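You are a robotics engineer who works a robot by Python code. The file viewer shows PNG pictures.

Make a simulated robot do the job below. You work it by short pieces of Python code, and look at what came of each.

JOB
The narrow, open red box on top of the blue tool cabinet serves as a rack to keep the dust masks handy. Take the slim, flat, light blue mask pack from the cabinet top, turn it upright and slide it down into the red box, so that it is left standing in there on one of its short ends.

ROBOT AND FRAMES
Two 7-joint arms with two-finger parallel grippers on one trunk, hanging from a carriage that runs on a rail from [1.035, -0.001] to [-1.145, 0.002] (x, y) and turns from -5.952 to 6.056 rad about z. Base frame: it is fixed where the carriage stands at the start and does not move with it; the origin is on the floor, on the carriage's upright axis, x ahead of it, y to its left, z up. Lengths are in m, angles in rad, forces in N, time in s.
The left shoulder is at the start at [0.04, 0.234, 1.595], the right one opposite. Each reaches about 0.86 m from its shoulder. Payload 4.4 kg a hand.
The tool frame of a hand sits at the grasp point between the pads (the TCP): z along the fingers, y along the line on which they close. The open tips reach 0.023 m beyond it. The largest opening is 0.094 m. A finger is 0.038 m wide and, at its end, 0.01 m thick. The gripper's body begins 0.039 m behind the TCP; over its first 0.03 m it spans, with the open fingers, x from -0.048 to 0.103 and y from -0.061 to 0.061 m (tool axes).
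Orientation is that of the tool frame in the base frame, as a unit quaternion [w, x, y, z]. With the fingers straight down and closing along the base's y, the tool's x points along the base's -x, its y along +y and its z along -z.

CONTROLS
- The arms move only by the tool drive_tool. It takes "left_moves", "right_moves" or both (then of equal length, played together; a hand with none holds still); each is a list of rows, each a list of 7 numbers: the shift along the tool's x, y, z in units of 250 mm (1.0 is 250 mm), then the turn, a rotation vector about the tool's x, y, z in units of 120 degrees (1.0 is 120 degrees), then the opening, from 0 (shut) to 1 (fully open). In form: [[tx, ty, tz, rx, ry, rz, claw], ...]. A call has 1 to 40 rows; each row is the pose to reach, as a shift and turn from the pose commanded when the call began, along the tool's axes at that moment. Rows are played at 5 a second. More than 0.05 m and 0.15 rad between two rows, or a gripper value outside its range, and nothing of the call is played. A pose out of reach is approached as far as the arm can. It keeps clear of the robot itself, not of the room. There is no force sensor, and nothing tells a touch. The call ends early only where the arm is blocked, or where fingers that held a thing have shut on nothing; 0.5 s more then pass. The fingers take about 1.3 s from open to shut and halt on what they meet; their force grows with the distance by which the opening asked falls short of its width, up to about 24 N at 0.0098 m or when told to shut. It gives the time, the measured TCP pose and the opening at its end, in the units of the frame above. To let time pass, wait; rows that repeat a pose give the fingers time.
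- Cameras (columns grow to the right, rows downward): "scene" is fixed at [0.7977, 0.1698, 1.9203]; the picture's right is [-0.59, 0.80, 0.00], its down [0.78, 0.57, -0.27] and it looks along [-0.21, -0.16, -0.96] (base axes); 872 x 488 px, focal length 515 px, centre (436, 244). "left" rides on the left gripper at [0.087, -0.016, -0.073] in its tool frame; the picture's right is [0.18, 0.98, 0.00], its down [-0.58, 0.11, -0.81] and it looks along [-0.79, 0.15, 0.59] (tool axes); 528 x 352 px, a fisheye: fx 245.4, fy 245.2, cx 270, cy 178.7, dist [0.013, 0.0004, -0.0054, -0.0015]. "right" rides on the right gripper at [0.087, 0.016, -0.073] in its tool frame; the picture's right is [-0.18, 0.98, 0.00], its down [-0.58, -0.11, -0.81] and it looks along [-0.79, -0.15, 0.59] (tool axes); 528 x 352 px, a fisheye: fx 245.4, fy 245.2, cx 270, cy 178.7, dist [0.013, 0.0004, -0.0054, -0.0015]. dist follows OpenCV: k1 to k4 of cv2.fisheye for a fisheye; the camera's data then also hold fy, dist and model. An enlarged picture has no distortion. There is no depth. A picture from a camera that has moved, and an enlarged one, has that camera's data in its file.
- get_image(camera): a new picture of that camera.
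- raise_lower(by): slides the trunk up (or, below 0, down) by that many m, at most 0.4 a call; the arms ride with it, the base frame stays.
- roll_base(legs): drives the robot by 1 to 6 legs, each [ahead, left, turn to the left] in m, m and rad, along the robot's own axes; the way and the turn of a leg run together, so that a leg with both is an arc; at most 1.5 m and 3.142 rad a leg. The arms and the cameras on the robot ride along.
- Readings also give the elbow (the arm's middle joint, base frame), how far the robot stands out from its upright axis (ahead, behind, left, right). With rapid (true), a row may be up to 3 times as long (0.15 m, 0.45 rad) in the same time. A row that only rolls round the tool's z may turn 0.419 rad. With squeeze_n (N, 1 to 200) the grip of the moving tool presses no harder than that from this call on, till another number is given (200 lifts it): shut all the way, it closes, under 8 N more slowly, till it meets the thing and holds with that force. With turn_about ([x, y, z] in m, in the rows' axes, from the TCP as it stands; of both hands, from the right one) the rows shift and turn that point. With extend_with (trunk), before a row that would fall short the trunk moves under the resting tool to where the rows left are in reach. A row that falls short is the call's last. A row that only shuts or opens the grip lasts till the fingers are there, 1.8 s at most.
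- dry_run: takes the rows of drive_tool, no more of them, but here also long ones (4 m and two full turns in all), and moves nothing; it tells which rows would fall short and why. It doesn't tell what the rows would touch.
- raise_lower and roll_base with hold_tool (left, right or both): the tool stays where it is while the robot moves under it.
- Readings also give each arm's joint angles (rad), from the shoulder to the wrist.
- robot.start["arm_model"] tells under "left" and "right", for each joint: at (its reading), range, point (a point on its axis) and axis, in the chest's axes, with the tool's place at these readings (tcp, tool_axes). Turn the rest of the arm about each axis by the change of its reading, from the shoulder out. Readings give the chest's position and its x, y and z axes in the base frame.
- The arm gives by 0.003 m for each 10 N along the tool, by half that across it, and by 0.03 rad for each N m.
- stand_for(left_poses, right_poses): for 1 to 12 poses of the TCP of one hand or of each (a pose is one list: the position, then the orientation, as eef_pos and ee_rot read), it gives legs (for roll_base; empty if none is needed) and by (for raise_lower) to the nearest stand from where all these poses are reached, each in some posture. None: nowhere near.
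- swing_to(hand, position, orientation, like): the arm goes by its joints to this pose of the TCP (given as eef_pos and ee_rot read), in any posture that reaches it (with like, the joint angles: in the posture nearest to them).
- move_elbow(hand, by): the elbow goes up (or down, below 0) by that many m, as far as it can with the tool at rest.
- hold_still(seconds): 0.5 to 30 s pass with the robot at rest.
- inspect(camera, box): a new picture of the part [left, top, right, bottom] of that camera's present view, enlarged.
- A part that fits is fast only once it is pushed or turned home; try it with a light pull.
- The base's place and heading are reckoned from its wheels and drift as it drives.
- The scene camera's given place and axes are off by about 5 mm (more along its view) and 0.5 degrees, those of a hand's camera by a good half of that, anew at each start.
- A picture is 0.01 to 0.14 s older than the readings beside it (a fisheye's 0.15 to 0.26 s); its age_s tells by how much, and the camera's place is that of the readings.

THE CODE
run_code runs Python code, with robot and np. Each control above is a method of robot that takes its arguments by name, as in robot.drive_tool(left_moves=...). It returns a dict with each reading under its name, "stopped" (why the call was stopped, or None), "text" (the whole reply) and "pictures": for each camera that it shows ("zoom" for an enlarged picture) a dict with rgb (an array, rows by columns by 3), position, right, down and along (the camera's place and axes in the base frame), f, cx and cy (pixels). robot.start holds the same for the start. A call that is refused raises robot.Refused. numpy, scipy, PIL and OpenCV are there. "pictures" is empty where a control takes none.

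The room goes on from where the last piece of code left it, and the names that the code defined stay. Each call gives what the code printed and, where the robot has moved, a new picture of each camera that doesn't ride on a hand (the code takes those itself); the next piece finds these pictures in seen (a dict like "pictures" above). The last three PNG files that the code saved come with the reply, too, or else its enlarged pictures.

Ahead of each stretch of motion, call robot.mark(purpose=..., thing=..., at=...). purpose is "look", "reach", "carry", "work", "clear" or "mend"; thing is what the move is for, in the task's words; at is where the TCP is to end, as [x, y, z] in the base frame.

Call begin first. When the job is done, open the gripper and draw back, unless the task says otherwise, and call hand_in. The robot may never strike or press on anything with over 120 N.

Request:
begin()

```text
The code runs in /workdir/runs/start0.
time: 0.0
left_eef_pos: [0.5499, 0.2911, 1.2398]
left_ee_rot: [0.0, 0.001, 1.0, 0.0]
left_grip_width: 0.094
left_joint angles: [0.506, 0.248, -0.133, 1.539, 0.311, -2.009, 0.134]
left_elbow: [0.2427, 0.3203, 1.291]
right_eef_pos: [0.5859, -0.2131, 1.276]
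right_ee_rot: [0.0, 0.0, 1.0, 0.0]
right_grip_width: 0.0942
right_joint angles: [0.888, 0.499, -0.878, 1.436, 0.934, -1.759, 0.663]
right_elbow: [0.3172, -0.3919, 1.3952]
trunk travel left (down, up): [-0.732, 0.038]
robot x, y, heading: [0.0007, 0.0009, -0.0]
stands out: [0.641, 0.094, 0.386, 0.477]
chest position: [0.0005, -0.0012, 1.5947]
chest axes: [[1.0, 0.0, 0.0], [0.0, 1.0, 0.0], [0.0, 0.0, 1.0]]
at 0 s; pictures: scene
```

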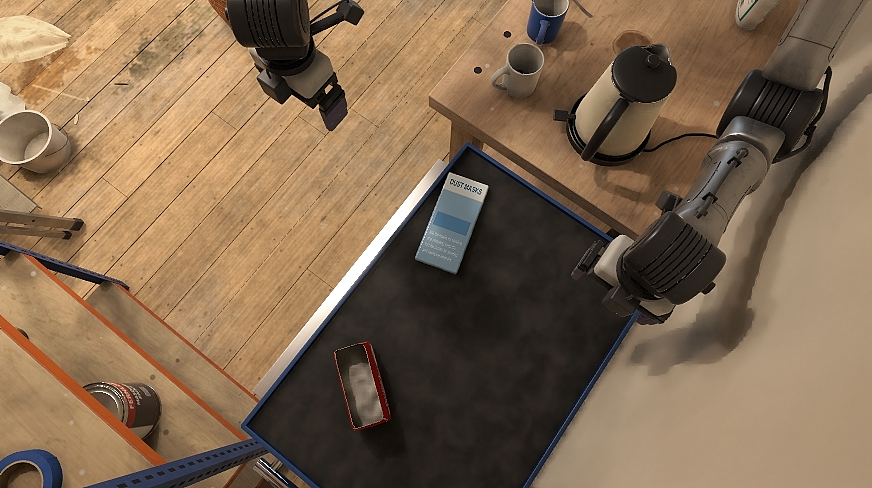

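```python
from PIL import Image
import json
s=robot.start
print(s.keys())
print(s['arm_model'])
p=s['pictures']['scene']
print({k:v for k,v in p.items() if k!='rgb'})
a=robot.inspect(camera='scene',box=[400,160,510,285])
b=robot.inspect(camera='scene',box=[310,330,420,445])
print(a['text'])
print({k:v for k,v in a['pictures']['zoom'].items() if k!='rgb'}, a['pictures']['zoom']['rgb'].shape)
Image.fromarray(a['pictures']['zoom']['rgb']).save('a.png')
Image.fromarray(b['pictures']['zoom']['rgb']).save('b.png')
l=robot.get_image(camera='left');r=robot.get_image(camera='right')
print({k:v for k,v in l['pictures']['left'].items() if k!='rgb'})
Image.fromarray(np.vstack([l['pictures']['left']['rgb'],r['pictures']['right']['rgb']])).resize((792,1056)).save('c.png')
```

```text
dict_keys(['stopped', 'text', 'time', 'left_eef_pos', 'left_ee_rot', 'left_grip_width', 'left_joint angles', 'left_elbow', 'right_eef_pos', 'right_ee_rot', 'right_grip_width', 'right_joint angles', 'right_elbow', 'trunk travel left (down, up)', 'robot x, y, heading', 'stands out', 'chest position', 'chest axes', 'pictures', 'arm_model'])
{'left': {'at': [0.50527, 0.24731, -0.13265, 1.53955, 0.31015, -2.00957, 0.13352], 'range': [[-1.15192, 2.96706], [-0.40143, 2.56563], [-2.56563, 2.56563], [0.03491, 2.51327], [-2.86234, 2.86234], [-2.00713, 2.00713], [-3.00197, 3.00197]], 'point': [[0.04, 0.1614, 0.0], [0.04, 0.2343, 0.0], [0.0927, 0.2619, -0.0953], [0.2434, 0.322, -0.3036], [0.3506, 0.3173, -0.2863], [0.5492, 0.2906, -0.1923], [0.5492, 0.2906, -0.2473]], 'axis': [[0.0, -1.0, 0.0], [0.875, 0.0, 0.4841], [-0.4693, -0.2448, 0.8484], [0.0018, -0.9611, -0.2764], [-0.8972, 0.1205, -0.4248], [-0.1331, -0.9911, 0.0], [0.0, 0.0, 1.0]], 'slides': [False, False, False, False, False, False, False], 'tcp': [0.5492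, 0.2906, -0.3543], 'tool_axes': [[-1.0, -0.0001, 0.0], [-0.0001, 1.0, 0.0], [0.0, 0.0, -1.0]]}, 'right': {'at': [0.8882, 0.49864, -0.8772, 1.43728, 0.93305, -1.75999, 0.6641], 'range': [[-1.15192, 2.96706], [-0.40143, 2.56563], [-2.56563, 2.56563], [0.03491, 2.51327], [-2.86234, 2.86234], [-2.00713, 2.00713], [-3.00197, 3.00197]], 'point': [[0.04, -0.1614, 0.0], [0.04, -0.2344, 0.0], [0.1166, -0.2881, -0.0622], [0.3167, -0.3923, -0.1992], [0.4155, -0.3469, -0.1979], [0.5867, -0.2129, -0.1563], [0.5867, -0.2129, -0.2113]], 'axis': [[0.0, -1.0, 0.0], [-0.6308, 0.0, -0.7759], [0.6814, -0.4783, -0.554], [0.2478, -0.5615, 0.7895], [0.7733, 0.6056, 0.188], [0.6165, -0.7874, 0.0007], [0.0004, -0.0006, -1.0]], 'slides': [False, False, False, False, False, False, False], 'tcp': [0.5868, -0.2129, -0.3183], 'tool_axes': [[-1.0, -0.0002, -0.0004], [-0.0002, 1.0, -0.0006], [0.0004, -0.0006, -1.0]]}}
{'position': array([0.7977, 0.1698, 1.9203]), 'right': array([-0.5939,  0.8046,  0.    ]), 'down': array([ 0.7754,  0.5723, -0.267 ]), 'along': array([-0.2148, -0.1585, -0.9637]), 'f': 515.4, 'cx': 436.0, 'cy': 244.0, 'age_s': 0.046}
3.90 times; it has an f, cx and cy of its own
{'position': array([0.7977, 0.1698, 1.9203]), 'right': array([-0.5939,  0.8046,  0.    ]), 'down': array([ 0.7754,  0.5723, -0.267 ]), 'along': array([-0.2148, -0.1585, -0.9637]), 'f': 2012.1, 'cx': 361.8, 'cy': 327.9, 'age_s': 0.046} (488, 872, 3)
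{'position': array([0.462 , 0.2741, 1.3132]), 'right': array([-0.1847,  0.9828,  0.0014]), 'down': array([0.582 , 0.1082, 0.806 ]), 'along': array([ 0.792 ,  0.1497, -0.5919]), 'f': 245.4, 'cx': 270.0, 'cy': 178.7, 'fy': 245.2, 'dist': array([ 0.013 ,  0.0004, -0.0054, -0.0015]), 'model': 'fisheye', 'age_s': 0.232}
at 0 s; pictures: a.png, b.png, c.png
```

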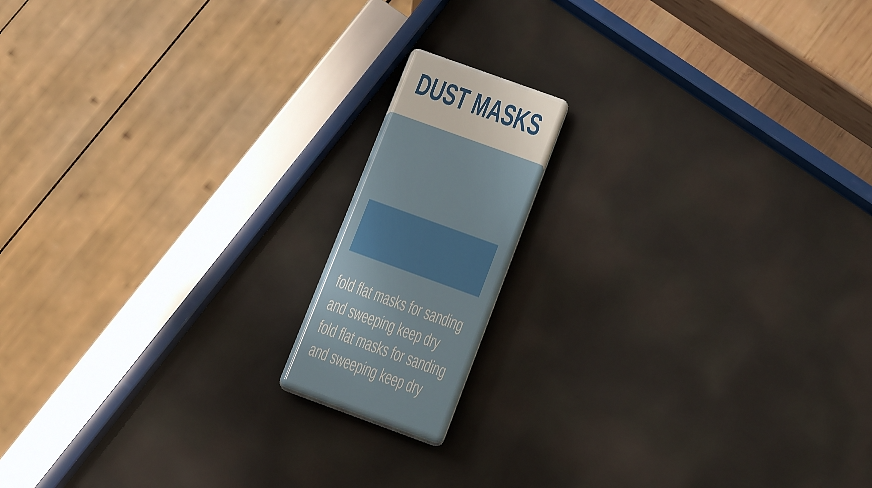

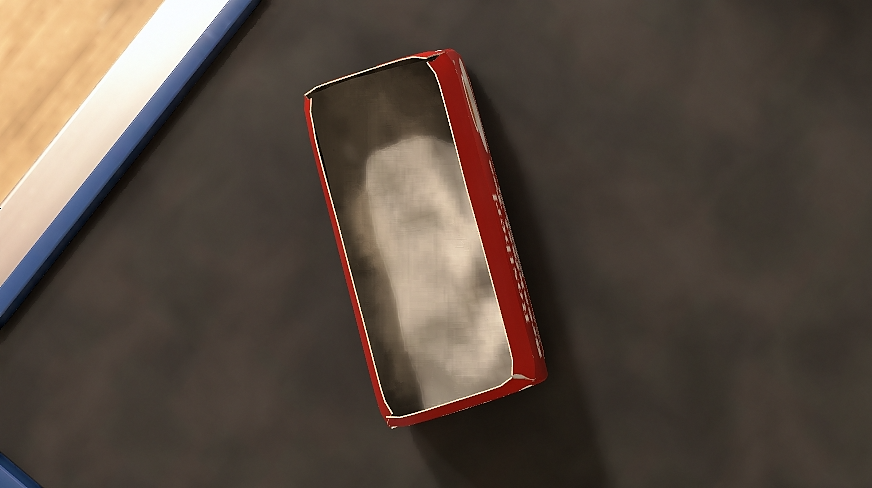

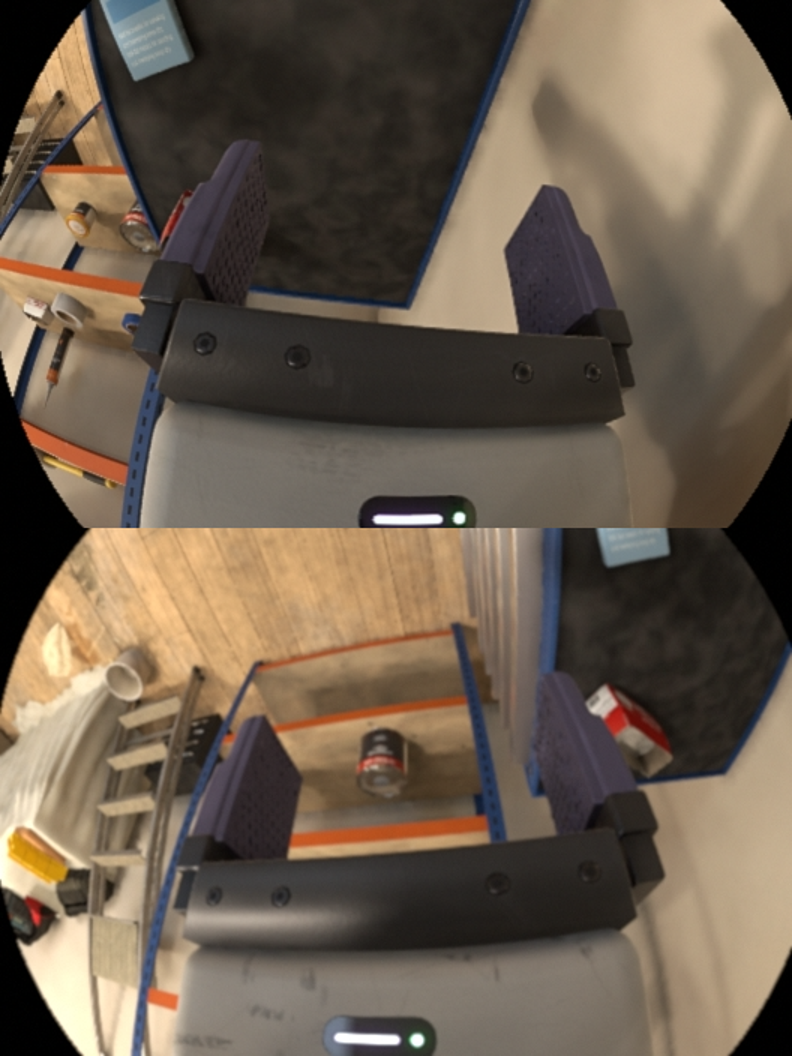

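```python
PA=a['pictures']['zoom'];PB=b['pictures']['zoom']
L0=l['pictures']['left'];R0=r['pictures']['right'];S0=p
zl=robot.inspect(camera='left',box=[50,0,150,70])['pictures']['zoom']
zr=robot.inspect(camera='right',box=[380,0,470,60])['pictures']['zoom']
zb=robot.inspect(camera='right',box=[365,95,475,175])['pictures']['zoom']
for z,n in ((zl,'a'),(zr,'b'),(zb,'c')):
    print({k:v for k,v in z.items() if k!='rgb'}, z['rgb'].shape)
    Image.fromarray(z['rgb']).resize((1056,704),Image.LANCZOS).save(n+'.png')
```

```text
{'position': array([0.462 , 0.2741, 1.3132]), 'right': array([-0.1847,  0.9828,  0.0014]), 'down': array([0.582 , 0.1082, 0.806 ]), 'along': array([ 0.792 ,  0.1497, -0.5919]), 'f': 324.6, 'cx': 695.9, 'cy': 695.9, 'age_s': 0.232} (528, 528, 3)
{'position': array([ 0.5001, -0.1968,  1.3508]), 'right': array([ 1.829e-01,  9.831e-01, -3.000e-04]), 'down': array([ 0.5815, -0.1079,  0.8064]), 'along': array([ 0.7928, -0.1476, -0.5914]), 'f': 585.1, 'cx': -306.4, 'cy': 802.3, 'age_s': 0.236} (528, 528, 3)
{'position': array([ 0.5001, -0.1968,  1.3508]), 'right': array([ 1.829e-01,  9.831e-01, -3.000e-04]), 'down': array([ 0.5815, -0.1079,  0.8064]), 'along': array([ 0.7928, -0.1476, -0.5914]), 'f': 703.9, 'cx': -286.6, 'cy': 435.9, 'age_s': 0.236} (528, 528, 3)
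at 0 s; pictures: a.png, b.png, c.png
```

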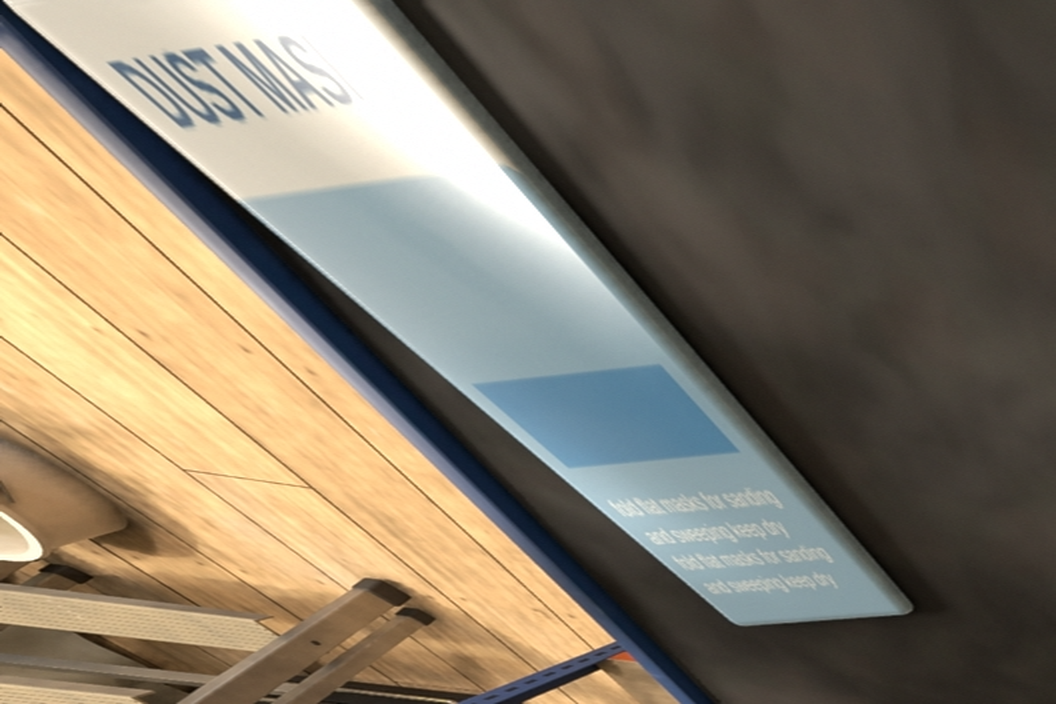

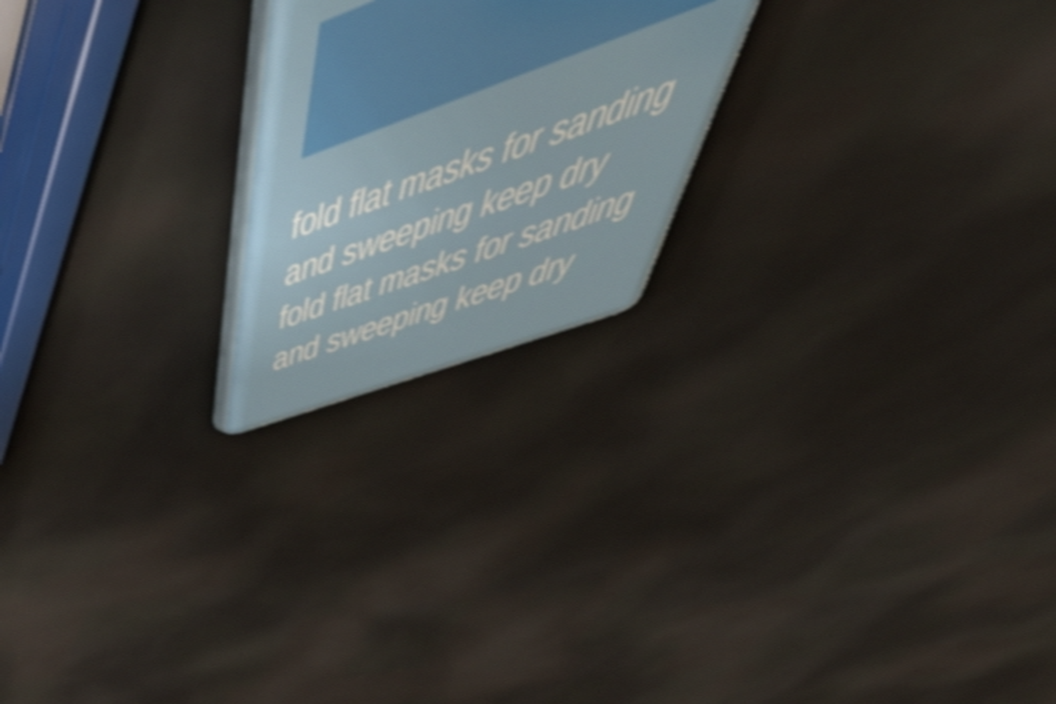

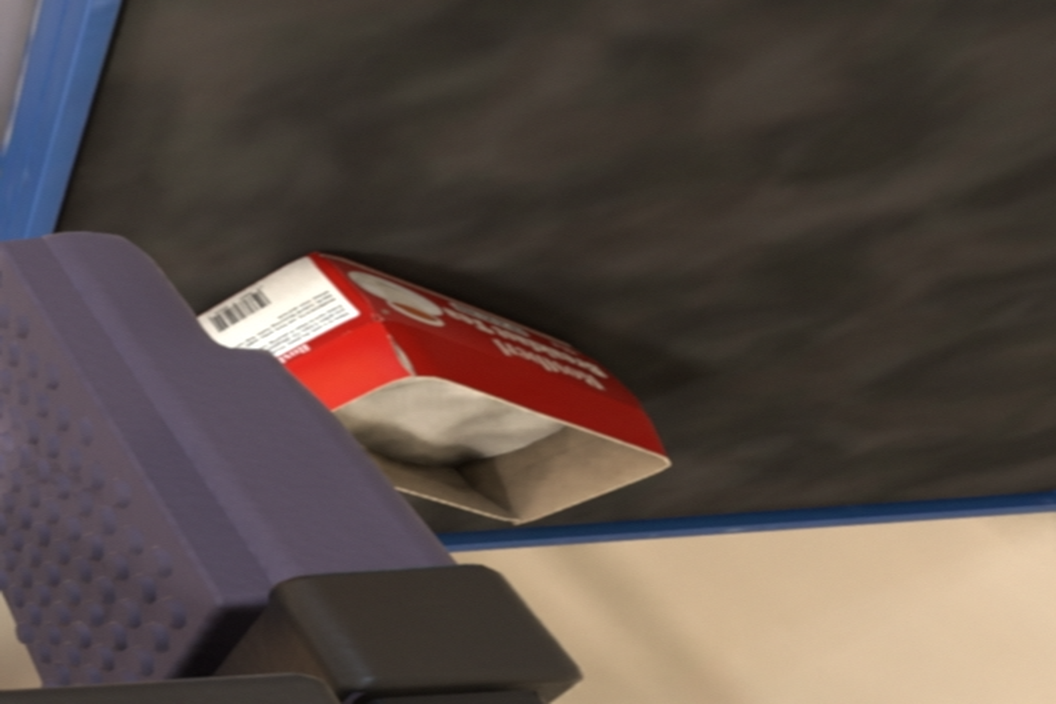

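```python
import cv2
from scipy.spatial.transform import Rotation as Rot
def ray(P,u,v):
    if P.get('model')=='fisheye':
        K=np.array([[P['f'],0,P['cx']],[0,P['fy'],P['cy']],[0,0,1.]])
        xy=cv2.fisheye.undistortPoints(np.array([[[u,v]]],float),K,np.array(P['dist'],float))[0,0]
    else: xy=np.array([(u-P['cx'])/P['f'],(v-P['cy'])/P['f']])
    d=P['right']*xy[0]+P['down']*xy[1]+P['along']
    return np.array(P['position']),d/np.linalg.norm(d)
def tri(*rs):
    A=np.zeros((3,3));B=np.zeros(3)
    for o,d in rs:
        M=np.eye(3)-np.outer(d,d);A+=M;B+=M@o
    X=np.linalg.solve(A,B)
    return X,[round(float(np.linalg.norm(np.cross(X-o,d))),4) for o,d in rs]
def onz(P,u,v,z):
    o,d=ray(P,u,v);return o+d*(z-o[2])/d[2]
def proj(P,X):
    X=np.atleast_2d(X)-P['position'];c=np.stack([X@P['right'],X@P['down'],X@P['along']],1)
    if P.get('model')=='fisheye':
        r=np.hypot(c[:,0],c[:,1]);th=np.arctan2(r,c[:,2]);k=P['dist']
        td=th*(1+k[0]*th**2+k[1]*th**4+k[2]*th**6+k[3]*th**8)
        return np.stack([P['cx']+P['f']*td*c[:,0]/r,P['cy']+P['fy']*td*c[:,1]/r],1)
    return np.stack([P['cx']+P['f']*c[:,0]/c[:,2],P['cy']+P['f']*c[:,1]/c[:,2]],1)
np.set_printoptions(precision=4,suppress=True)
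def q(u,v): return (u/2,v*.75)
sc=[(370,199),(498,245),(479,297),(349,249)]
le=[(472,384),(662,365),(740,451),(569,467)]
ri=[(321,22),None,None,(302,158)]
for a_,b_,c_ in zip(sc,le,ri):
    rs=[ray(PA,*a_),ray(zl,*q(*b_))]
    print('SL',tri(*rs))
    if c_:
        r3=ray(zr,*q(*c_))
        print(' SR',tri(rs[0],r3),'LR',tri(rs[1],r3),'all',tri(*rs,r3))
print('box')
for a_,b_ in [((514,377),(669,462)),((391,417),(517,523)),((428,61),(413,377))]:
    print(tri(ray(PB,*a_),ray(zb,*q(*b_))))
print(tri(ray(PB,457,52),ray(zb,*q(315,253))))
```

```text
SL (array([ 0.5303, -0.0224,  0.9687]), [0.0011, 0.0011])
 SR (array([ 0.5337, -0.0219,  0.9783]), [0.0018, 0.0018]) LR (array([ 0.5333, -0.0198,  0.9708]), [0.0026, 0.0026]) all (array([ 0.5323, -0.0207,  0.9722]), [0.0024, 0.0024, 0.0034])
SL (array([0.5121, 0.0431, 0.9687]), [0.0012, 0.0012])
SL (array([0.5395, 0.0511, 0.9691]), [0.001, 0.001])
SL (array([ 0.5577, -0.0151,  0.968 ]), [0.0014, 0.0014])
 SR (array([ 0.5608, -0.0148,  0.979 ]), [0.0017, 0.0017]) LR (array([ 0.5608, -0.0121,  0.9704]), [0.0028, 0.0028]) all (array([ 0.5596, -0.0132,  0.9721]), [0.0028, 0.0028, 0.0037])
box
(array([0.8895, 0.1299, 1.0427]), [0.0017, 0.0017])
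(array([0.9284, 0.1011, 1.0438]), [0.0018, 0.0018])
(array([0.8162, 0.0298, 1.0443]), [0.0016, 0.0016])
(array([0.8068, 0.0263, 0.9699]), [0.0008, 0.0008])
at 0 s; pictures: none, as the robot has not moved
```

```python
print('pack corners')
C=[onz(PA,*c,0.968) for c in [(413,47),(571,100),(442,447),(278,387)]]
for c in C: print(c)
print([np.linalg.norm(C[i]-C[(i+1)%4]) for i in range(4)], np.mean(C,0))
print('box')
B=[onz(PB,*c,1.0435) for c in [(309,97),(430,58),(514,377),(390,418)]]
for c in B: print(c)
print([np.linalg.norm(B[i]-B[(i+1)%4]) for i in range(4)], np.mean(B,0))
print('cab')
for c in [(468,146),(243,427),(524,487),(640,315)]: print(onz(S0,*c,0.96))
print(tri(ray(S0,243,427),ray(R0,537/1.5,(793-528)/1.5)))
print(tri(ray(L0,409/1.5,306/1.5),ray(R0,725/1.5,(772-528)/1.5)))
z1=robot.inspect(camera='left',box=[95,15,135,60])['pictures']['zoom']
z2=robot.inspect(camera='right',box=[395,5,425,35])['pictures']['zoom']
z3=robot.inspect(camera='scene',box=[400,230,480,285])['pictures']['zoom']
for z,n in ((z1,'a'),(z2,'b'),(z3,'c')):
    print({k:v for k,v in z.items() if k!='rgb'}, z['rgb'].shape)
    Image.fromarray(z['rgb']).save(n+'.png')
```

```text
pack corners
[ 0.4501 -0.0542  0.968 ]
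[0.426  0.0273 0.968 ]
[0.6105 0.0798 0.968 ]
[ 0.6337 -0.0019  0.968 ]
[np.float64(0.08501696815170524), np.float64(0.19182695450398382), np.float64(0.08498867226395952), np.float64(0.19092726645645183)] [0.5301 0.0127 0.968 ]
box
[0.8538 0.002  1.0435]
[0.8137 0.0309 1.0435]
[0.8882 0.1311 1.0435]
[0.9277 0.1024 1.0435]
[np.float64(0.04935520673473151), np.float64(0.1249016712858665), np.float64(0.04880345164967651), np.float64(0.12467556582632987)] [0.8709 0.0666 1.0435]
cab
[ 0.3779 -0.0588  0.96  ]
[ 1.0544 -0.063   0.96  ]
[0.8412 0.389  0.96  ]
[0.4684 0.399  0.96  ]
(array([ 1.0504, -0.0579,  0.9683]), [0.0034, 0.0034])
(array([1.056 , 0.394 , 0.9616]), [0.0031, 0.0031])
{'position': array([0.462 , 0.2741, 1.3132]), 'right': array([-0.1847,  0.9828,  0.0014]), 'down': array([0.582 , 0.1082, 0.806 ]), 'along': array([ 0.792 ,  0.1497, -0.5919]), 'f': 1292.8, 'cx': 1385.8, 'cy': 1289.6, 'age_s': 0.232} (528, 528, 3)
{'position': array([ 0.5001, -0.1968,  1.3508]), 'right': array([ 0.1829,  0.9831, -0.0003]), 'down': array([ 0.5815, -0.1079,  0.8064]), 'along': array([ 0.7928, -0.1476, -0.5914]), 'f': 1800.2, 'cx': -1135.2, 'cy': 1849.7, 'age_s': 0.236} (528, 528, 3)
{'position': array([0.7977, 0.1698, 1.9203]), 'right': array([-0.5939,  0.8046,  0.    ]), 'down': array([ 0.7754,  0.5723, -0.267 ]), 'along': array([-0.2148, -0.1585, -0.9637]), 'f': 4573.0, 'cx': 400.5, 'cy': 124.2, 'age_s': 0.046} (488, 872, 3)
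at 0 s; pictures: a.png, b.png, c.png
```

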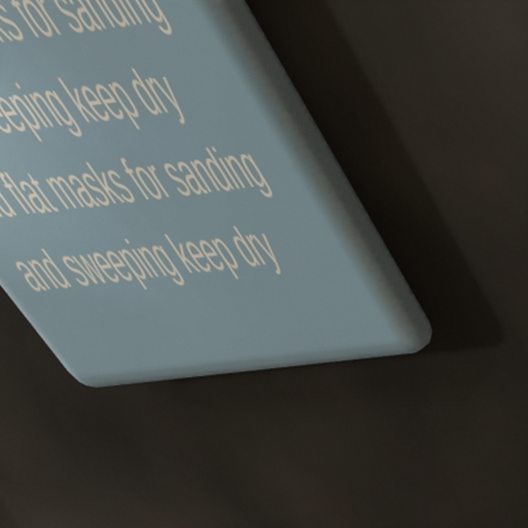

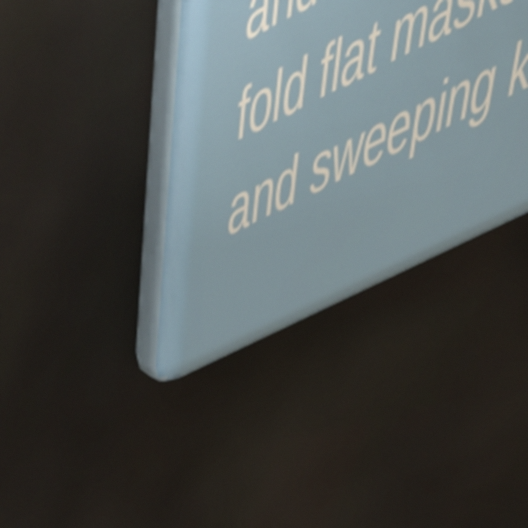

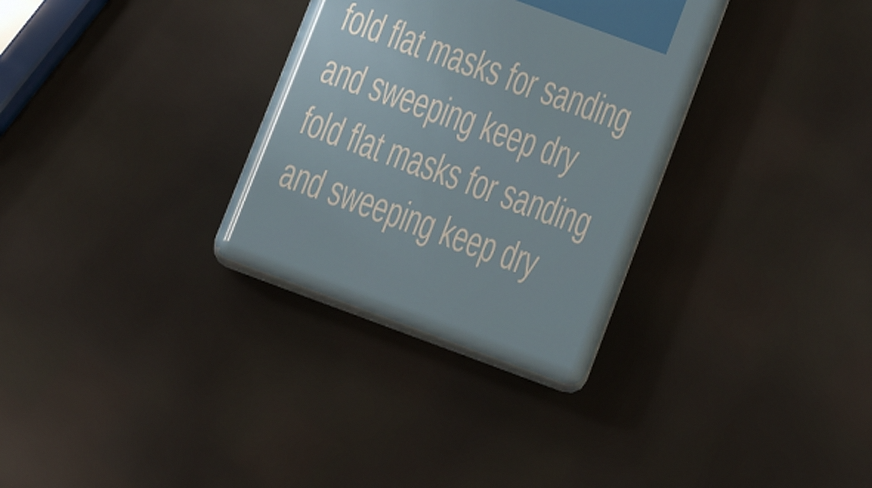

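```python
zf=robot.inspect(camera='left',box=[320,110,440,230])['pictures']['zoom']
zg=robot.inspect(camera='left',box=[90,85,210,205])['pictures']['zoom']
z4=robot.inspect(camera='scene',box=[430,135,510,200])['pictures']['zoom']
for z,n in ((zf,'a'),(zg,'b'),(z4,'c')):
    print({k:v for k,v in z.items() if k!='rgb'}, z['rgb'].shape)
    im=(255*(z['rgb']/255.)**0.6).astype(np.uint8)
    Image.fromarray(im).save(n+'.png')
```

```text
{'position': array([0.462 , 0.2741, 1.3132]), 'right': array([-0.1847,  0.9828,  0.0014]), 'down': array([0.582 , 0.1082, 0.806 ]), 'along': array([ 0.792 ,  0.1497, -0.5919]), 'f': 819.4, 'cx': -169.4, 'cy': 301.1, 'age_s': 0.232} (528, 528, 3)
{'position': array([0.462 , 0.2741, 1.3132]), 'right': array([-0.1847,  0.9828,  0.0014]), 'down': array([0.582 , 0.1082, 0.806 ]), 'along': array([ 0.792 ,  0.1497, -0.5919]), 'f': 750.8, 'cx': 715.7, 'cy': 400.9, 'age_s': 0.232} (528, 528, 3)
{'position': array([0.7977, 0.1698, 1.9203]), 'right': array([-0.5939,  0.8046,  0.    ]), 'down': array([ 0.7754,  0.5723, -0.267 ]), 'along': array([-0.2148, -0.1585, -0.9637]), 'f': 3869.5, 'cx': 180.7, 'cy': 818.3, 'age_s': 0.046} (488, 872, 3)
at 0 s; pictures: a.png, b.png, c.png
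```

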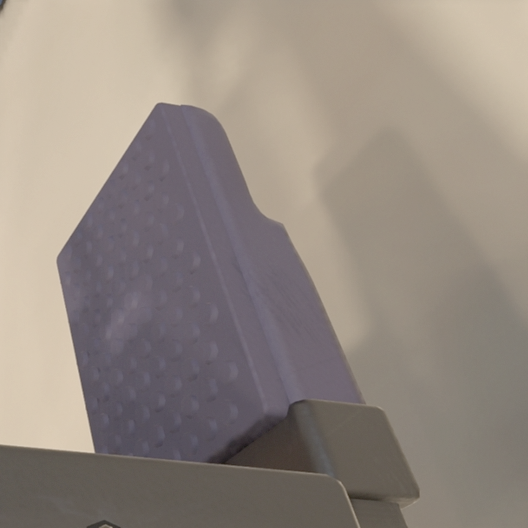

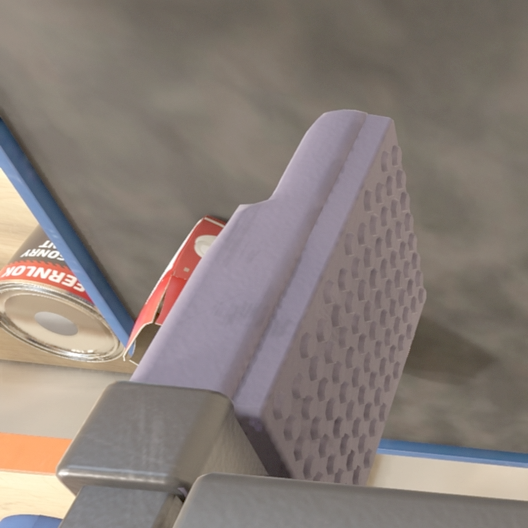

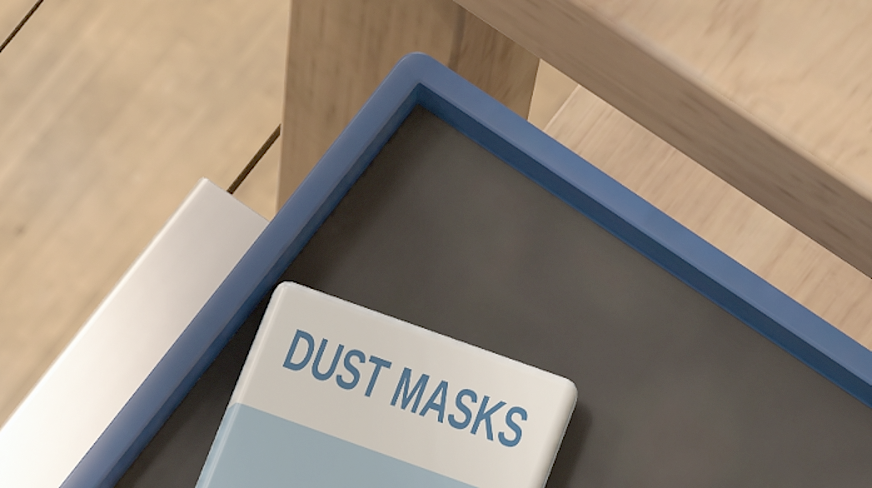

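```python
def Rq(qw): return Rot.from_quat([qw[1],qw[2],qw[3],qw[0]]).as_matrix()
def qR(R):
    x,y,z,w=Rot.from_matrix(R).as_quat();return [w,x,y,z]
pl=np.array(s['left_eef_pos']);Rl=Rq(s['left_ee_rot'])
def ontool(P,u,v,y,p=pl,R=Rl):
    o,d=ray(P,u,v);o=R.T@(o-p);d=R.T@d
    return o+d*(y-o[1])/d[1]
for c in [(159,102),(56,260),(95,452),(267,415)]: print(ontool(zf,*c,0.047))
for c in [(392,118),(426,295),(367,482),(262,418)]: print(ontool(zg,*c,-0.047))
# rim
for z in (0.96,0.965,0.97):
    print(z,'inner top',onz(z4,419,82,z),onz(z4,100,487,z),'inner bottom',onz(z4,418,103,z-0.012),onz(z4,118,487,z-.012),'outer',onz(z4,60,487,z))
z5=robot.inspect(camera='left',box=[255,185,295,225])['pictures']['zoom']
z6=robot.inspect(camera='right',box=[468,148,498,178])['pictures']['zoom']
z7=robot.inspect(camera='right',box=[343,160,373,190])['pictures']['zoom']
z8=robot.inspect(camera='scene',box=[220,400,290,450])['pictures']['zoom']
def br(z,g=.6): return (255*(z['rgb']/255.)**g).astype(np.uint8)
Image.fromarray(np.hstack([br(z5),br(z6)])).save('a.png')
Image.fromarray(br(z7)).save('b.png');Image.fromarray(br(z8)).save('c.png')
```

```text
[0.0166 0.047  0.024 ]
[-0.0218  0.047   0.0241]
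[-0.0223  0.047  -0.0152]
[ 0.0159  0.047  -0.0288]
[ 0.0257 -0.047   0.0119]
[-0.008  -0.047   0.0132]
[-0.0079 -0.047  -0.022 ]
[ 0.0256 -0.047  -0.0345]
0.96 inner top [ 0.3781 -0.0594  0.96  ] [ 0.5233 -0.0591  0.96  ] inner bottom [ 0.3781 -0.0588  0.948 ] [ 0.5171 -0.0581  0.948 ] outer [ 0.5296 -0.0676  0.96  ]
0.965 inner top [ 0.3802 -0.0582  0.965 ] [ 0.5248 -0.0579  0.965 ] inner bottom [ 0.3803 -0.0576  0.953 ] [ 0.5185 -0.0569  0.953 ] outer [ 0.531  -0.0664  0.965 ]
0.97 inner top [ 0.3824 -0.057   0.97  ] [ 0.5262 -0.0567  0.97  ] inner bottom [ 0.3824 -0.0564  0.958 ] [ 0.5199 -0.0558  0.958 ] outer [ 0.5324 -0.0651  0.97  ]
at 0 s; pictures: a.png, b.png, c.png
```

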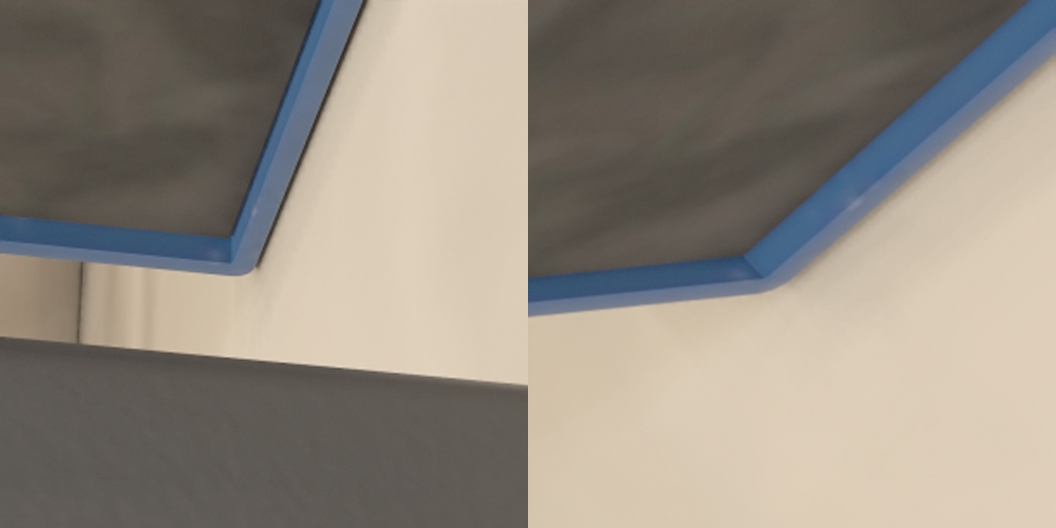

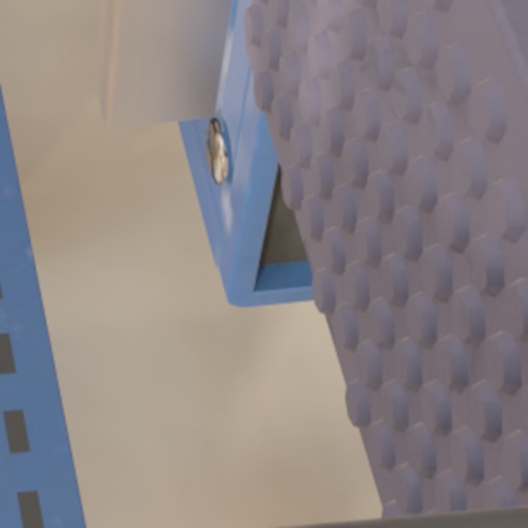

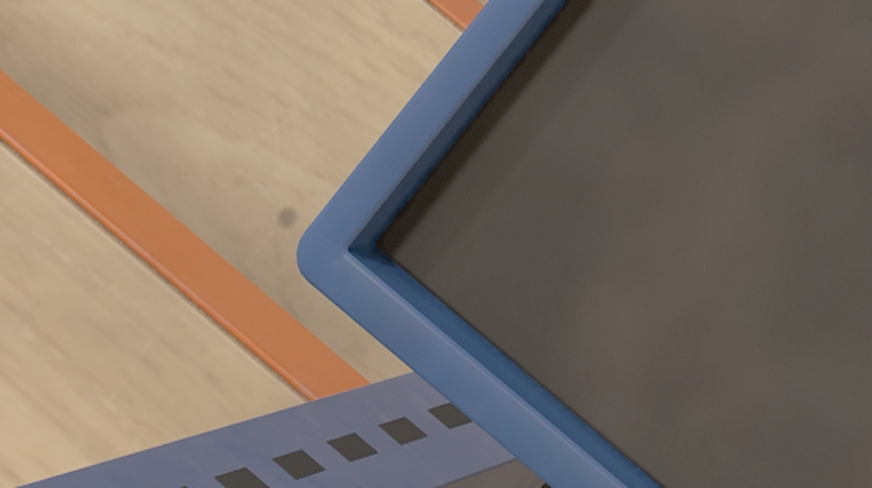

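```python
print('far-left bottom',tri(ray(z5,231,237),ray(z6,744-528,255)))
print('far-left top',tri(ray(z5,232,262),ray(z6,765-528,278)))
print('far-right bottom',tri(ray(z7,261,264),ray(z8,380,247)))
print('far-right top',tri(ray(z7,254,291),ray(z8,348,250)))
# text features on pack
print(tri(ray(z1,17,280),ray(z2,229,222)), tri(ray(z1,17,280),ray(z3,279,180)))
u=np.array([np.cos(np.radians(15.9)),np.sin(np.radians(15.9)),0]);w=np.array([-u[1],u[0],0])
c0=np.array([0.5301,0.0127,0.968])
def sec(P,a,b):
    o,d=ray(P,a,b);return (o-c0)@w,o[2],(d@w)/d[2]
for nm,P,pts in [('L',z1,[(430,325),(248,0),(78,380),(0,287),(385,330),(200,0)]),('R',z2,[(136,355),(158,0),(160,360),(178,0)]),('S',z3,[(215,240),(310,0),(588,380),(728,0)]),('zr',zr,[q(640,298),q(760,0)])]:
    for pt in pts:
        w0,z0,k=sec(P,*pt);print(nm,pt,'w at z=.969',round(w0+k*(0.969-z0),4),'slope',round(k,3))
```

```text
far-left bottom (array([1.0552, 0.389 , 0.9554]), [0.0027, 0.0027])
far-left top (array([1.0557, 0.3894, 0.9653]), [0.0027, 0.0027])
far-right bottom (array([ 1.0444, -0.0547,  0.9649]), [0.0002, 0.0002])
far-right top (array([ 1.0464, -0.0578,  0.9732]), [0.0007, 0.0007])
(array([0.6136, 0.0017, 0.9722]), [0.0027, 0.0027]) (array([0.6115, 0.    , 0.9699]), [0.0002, 0.0002])
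L (430, 325) w at z=.969 0.0487 slope 0.643
L (248, 0) w at z=.969 0.0498 slope 0.64
L (78, 380) w at z=.969 -0.0388 slope 0.897
L (0, 287) w at z=.969 -0.04 slope 0.901
L (385, 330) w at z=.969 0.0381 slope 0.674
L (200, 0) w at z=.969 0.0407 slope 0.666
R (136, 355) w at z=.969 -0.0445 slope -0.39
R (158, 0) w at z=.969 -0.0442 slope -0.39
R (160, 360) w at z=.969 -0.0408 slope -0.399
R (178, 0) w at z=.969 -0.0416 slope -0.397
S (215, 240) w at z=.969 -0.0428 slope 0.127
S (310, 0) w at z=.969 -0.0429 slope 0.127
S (588, 380) w at z=.969 0.0425 slope 0.037
S (728, 0) w at z=.969 0.0423 slope 0.037
zr (320.0, 223.5) w at z=.969 0.043 slope -0.619
zr (380.0, 0.0) w at z=.969 0.0433 slope -0.62
at 0 s; pictures: none, as the robot has not moved
```

```python
Z=np.array([0,0,1.])
ZM=0.957
boxc=np.array([0.8709,0.0666,1.0435])
bl=(B[2]-B[1]+B[3]-B[0]);bl/=np.linalg.norm(bl);print('box dir',np.degrees(np.arctan2(bl[1],bl[0])))
def Rtool(yaw,pitch):
    # pitch>0: fingers point ahead
    return (Rot.from_euler('z',yaw,degrees=True)*Rot.from_euler('y',-pitch,degrees=True)).as_matrix()@np.diag([-1,1,-1.])
al=25
RG=Rtool(15.9,-al);RF=Rtool(53.5-90,90-al)
print(RG,RF)
corner=np.array([-0.019,0,0.023])
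pc=np.array([0.5301,0.0127,ZM])
pG=pc+u*0.065+Z*0.002-RG@corner
print('pG',pG)
# pack frame
Rp=np.stack([u,w,Z],1);cp=pc+Z*0.0065
rel=RG.T@(cp-pG)
pF=np.array([boxc[0],boxc[1],ZM+0.003+0.0955])-RF@rel
print('pF',pF, RF@RG.T@Rp)
poses=[list(pG)+qR(RG),list(pG+Z*.1)+qR(RG),list(pF+Z*.12)+qR(RF),list(pF)+qR(RF)]
print(robot.stand_for(left_poses=poses)['text'])
print(robot.stand_for(right_poses=poses)['text'])
def row(p0,R0_,p1,R1,g):
    return list(R0_.T@(p1-p0)/0.25)+list(Rot.from_matrix(R0_.T@R1).as_rotvec()/np.radians(120))+[g]
d=robot.dry_run(left_moves=[row(pl,Rl,pG+Z*.1,RG,1),row(pl,Rl,pG,RG,1)])
print(d)
```

```text
box dir 53.51128900602793
[[-0.8716 -0.274  -0.4064]
 [-0.2483  0.9617 -0.1158]
 [ 0.4226  0.     -0.9063]] [[-0.3397  0.5948  0.7285]
 [ 0.2514  0.8039 -0.5391]
 [-0.9063 -0.     -0.4226]]
pG [0.5854 0.0285 0.9879]
pF [0.8513 0.0811 1.113 ] [[ 0.      0.5948 -0.8039]
 [ 0.      0.8039  0.5948]
 [ 1.     -0.      0.    ]]
legs: [[0.2264, -0.0003, 0.0]]
by: -0.1
legs: [[0.3014, -0.0004, 0.0]]
by: -0.3
{'stopped': None, 'text': 'left hand would fall short: row 1, 2 (row 1: the arm is stretched; short by 0.045 m and 0.07 rad; the last pose is in reach with the trunk moved by -0.2 m; with extend_with the robot looks for a place from which the rows are in reach)', 'left hand would fall short': 'row 1, 2 (row 1: the arm is stretched; short by 0.045 m and 0.07 rad; the last pose is in reach with the trunk moved by -0.2 m; with extend_with the robot looks for a place from which the rows are in reach)', 'pictures': {}}
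at 0 s; pictures: scene
```

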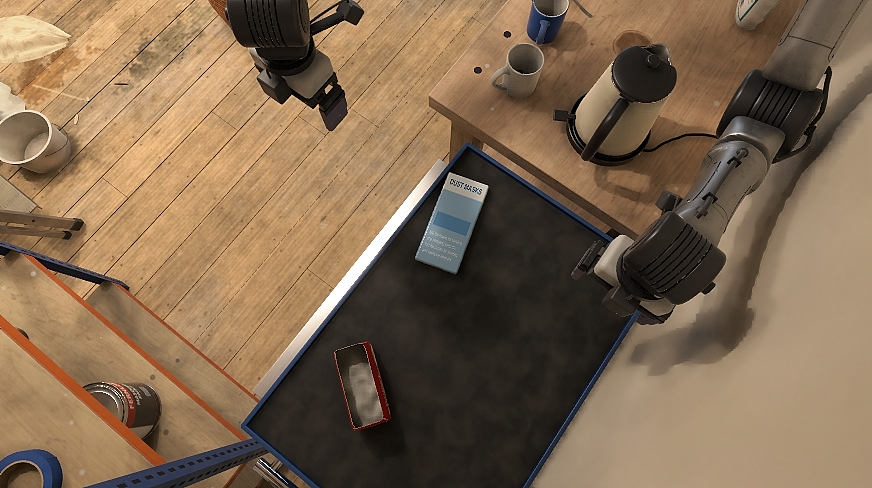

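```python
AM=s['arm_model']
def fk(side,qv):
    m=AM[side];T=np.eye(4);pts=[];axs=[]
    for i in range(7):
        p_=np.array(m['point'][i]);a_=np.array(m['axis'][i]);a_=a_/np.linalg.norm(a_)
        pts.append(T[:3,:3]@p_+T[:3,3]);axs.append(T[:3,:3]@a_)
        R=Rot.from_rotvec(a_*(qv[i]-m['at'][i])).as_matrix()
        M=np.eye(4);M[:3,:3]=R;M[:3,3]=p_-R@p_;T=T@M
    return T[:3,:3]@np.array(m['tcp'])+T[:3,3],T[:3,:3]@np.array(m['tool_axes']).T,np.array(pts),np.array(axs)
def ik(side,q0,p_,R_,it=30):
    qv=np.array(q0,float);rg=np.array(AM[side]['range'])
    for _ in range(it):
        t,R,P_,A=fk(side,qv)
        e=np.r_[p_-t,0.3*Rot.from_matrix(R_@R.T).as_rotvec()]
        if np.linalg.norm(e)<1e-5:break
        J=np.vstack([np.cross(A,t-P_).T,0.3*A.T])
        qv=np.clip(qv+J.T@np.linalg.solve(J@J.T+1e-4*np.eye(6),e),rg[:,0],rg[:,1])
    return qv,np.linalg.norm(e)
from scipy.spatial.transform import Slerp
def interp(p0,Ra,p1,Rb,n):
    sl=Slerp([0,1],Rot.from_matrix([Ra,Rb]))
    return [(p0+(p1-p0)*t,sl(t).as_matrix()) for t in np.linspace(0,1,n+1)[1:]]
def sim(dx,dz,hd,keys,side='left',q0=None):
    Rc=Rot.from_euler('z',hd).as_matrix();c=np.array([dx,0,1.5947+dz])
    qv=np.array(AM[side]['at'] if q0 is None else q0);t,R,_,_=fk(side,qv);cur=(c+Rc@t,Rc@R)
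    print('stand',dx,dz,hd,'start',cur[0])
    for k in keys:
        my=-9;me=0
        for p_,R_ in interp(*cur,*k,20):
            qv,e=ik(side,qv,Rc.T@(p_-c),Rc.T@R_);P_=fk(side,qv)[2]@Rc.T+c
            my=max(my,P_[3:5,1].max());me=max(me,e)
        print('  q',qv.round(2),'elbow',P_[3].round(3),'max y',round(my,3),'err',round(me,4));cur=k
keys=[(pG+Z*.06,RG),(pG,RG),(pG+Z*.08,RG),(pF+Z*.12,RF),(pF,RF)]
for st in [(.23,-.1,0),(.3,-.1,0),(.35,0,0),(.3,-.1,-.2),(.3,-.1,-.4),(.3,0,-.4)]: sim(*st,keys)
```

```text
stand 0.23 -0.1 0 start [0.7792 0.2906 1.1404]
  q [ 0.33  0.14 -0.74  1.66  0.74 -2.    1.18] elbow [0.412 0.265 1.148] max y 0.353 err 0.0054
  q [ 0.31  0.13 -0.77  1.5   0.69 -1.85  1.09] elbow [0.406 0.263 1.145] max y 0.265 err 0.0
  q [ 0.37  0.17 -0.79  1.71  0.83 -2.01  1.26] elbow [0.426 0.277 1.156] max y 0.277 err 0.0001
  q [ 0.67  0.49 -0.83  1.72  0.55 -0.71  0.28] elbow [0.5   0.389 1.241] max y 0.389 err 0.0
  q [ 0.57  0.43 -0.89  1.47  0.51 -0.43  0.2 ] elbow [0.476 0.368 1.21 ] max y 0.388 err 0.0
stand 0.3 -0.1 0 start [0.8492 0.2906 1.1404]
  q [ 0.21  0.2  -0.81  1.86  0.73 -2.    1.3 ] elbow [0.437 0.287 1.135] max y 0.367 err 0.0058
  q [ 0.19  0.2  -0.84  1.7   0.68 -1.84  1.2 ] elbow [0.43  0.288 1.134] max y 0.288 err 0.0
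  q [ 0.25  0.23 -0.85  1.9   0.81 -2.01  1.38] elbow [0.453 0.296 1.142] max y 0.296 err 0.0001
  q [ 0.59  0.59 -0.88  1.96  0.39 -0.78  0.49] elbow [0.538 0.422 1.236] max y 0.422 err 0.0
  q [ 0.45  0.52 -0.92  1.71  0.26 -0.5   0.46] elbow [0.503 0.4   1.2  ] max y 0.422 err 0.0
stand 0.35 0 0 start [0.8992 0.2906 1.2404]
  q [-0.08  0.05 -0.62  1.69  0.35 -1.86  0.95] elbow [0.385 0.236 1.219] max y 0.341 err 0.0045
  q [-0.06  0.04 -0.62  1.47  0.34 -1.68  0.89] elbow [0.394 0.231 1.219] max y 0.236 err 0.0
  q [-0.08  0.05 -0.61  1.75  0.35 -1.92  0.97] elbow [0.384 0.236 1.219] max y 0.236 err 0.0
  q [ 0.24  0.48 -0.72  1.91  0.28 -0.64  0.27] elbow [0.495 0.39  1.269] max y 0.39 err 0.0
  q [ 0.2   0.41 -0.77  1.57  0.24 -0.31  0.21] elbow [0.482 0.364 1.254] max y 0.389 err 0.0
stand 0.3 -0.1 -0.2 start [0.896  0.1757 1.1404]
  q [ 0.06  0.28 -0.63  1.98  0.72 -1.99  1.35] elbow [0.449 0.297 1.132] max y 0.331 err 0.0058
  q [ 0.04  0.28 -0.66  1.82  0.67 -1.83  1.25] elbow [0.442 0.299 1.131] max y 0.299 err 0.0
  q [ 0.1   0.31 -0.66  2.03  0.78 -2.01  1.42] elbow [0.464 0.303 1.136] max y 0.303 err 0.0001
  q [ 0.37  0.77 -0.67  2.11  0.31 -0.81  0.59] elbow [0.558 0.438 1.24 ] max y 0.438 err 0.0
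  q [ 0.23  0.67 -0.69  1.86  0.14 -0.53  0.57] elbow [0.519 0.415 1.201] max y 0.437 err 0.0
stand 0.3 -0.1 -0.4 start [0.919  0.0538 1.1404]
  q [-0.11  0.33 -0.44  2.1   0.7  -1.96  1.38] elbow [0.459 0.305 1.135] max y 0.305 err 0.0059
  q [-0.13  0.33 -0.47  1.94  0.65 -1.8   1.29] elbow [0.453 0.307 1.135] max y 0.308 err 0.0
  q [-0.09  0.34 -0.44  2.15  0.74 -2.01  1.43] elbow [0.467 0.305 1.136] max y 0.308 err 0.0
  q [ 0.03  0.89 -0.34  2.24  0.23 -0.8   0.69] elbow [0.573 0.449 1.253] max y 0.449 err 0.0
  q [-0.08  0.74 -0.38  1.98  0.05 -0.53  0.66] elbow [0.529 0.422 1.208] max y 0.448 err 0.0
stand 0.3 0 -0.4 start [0.919  0.0538 1.2404]
  q [-0.22  0.09 -0.24  1.81  0.39 -1.83  0.98] elbow [0.392 0.245 1.223] max y 0.249 err 0.0041
  q [-0.19  0.08 -0.25  1.6   0.38 -1.66  0.92] elbow [0.4   0.238 1.222] max y 0.244 err 0.0
  q [-0.22  0.09 -0.24  1.87  0.4  -1.89  1.  ] elbow [0.391 0.245 1.223] max y 0.245 err 0.0
  q [-0.13  0.63 -0.23  2.03  0.23 -0.6   0.38] elbow [0.504 0.401 1.287] max y 0.401 err 0.0
  q [-0.12  0.52 -0.31  1.68  0.16 -0.28  0.32] elbow [0.487 0.368 1.264] max y 0.4 err 0.0
at 0 s; pictures: none, as the robot has not moved
```

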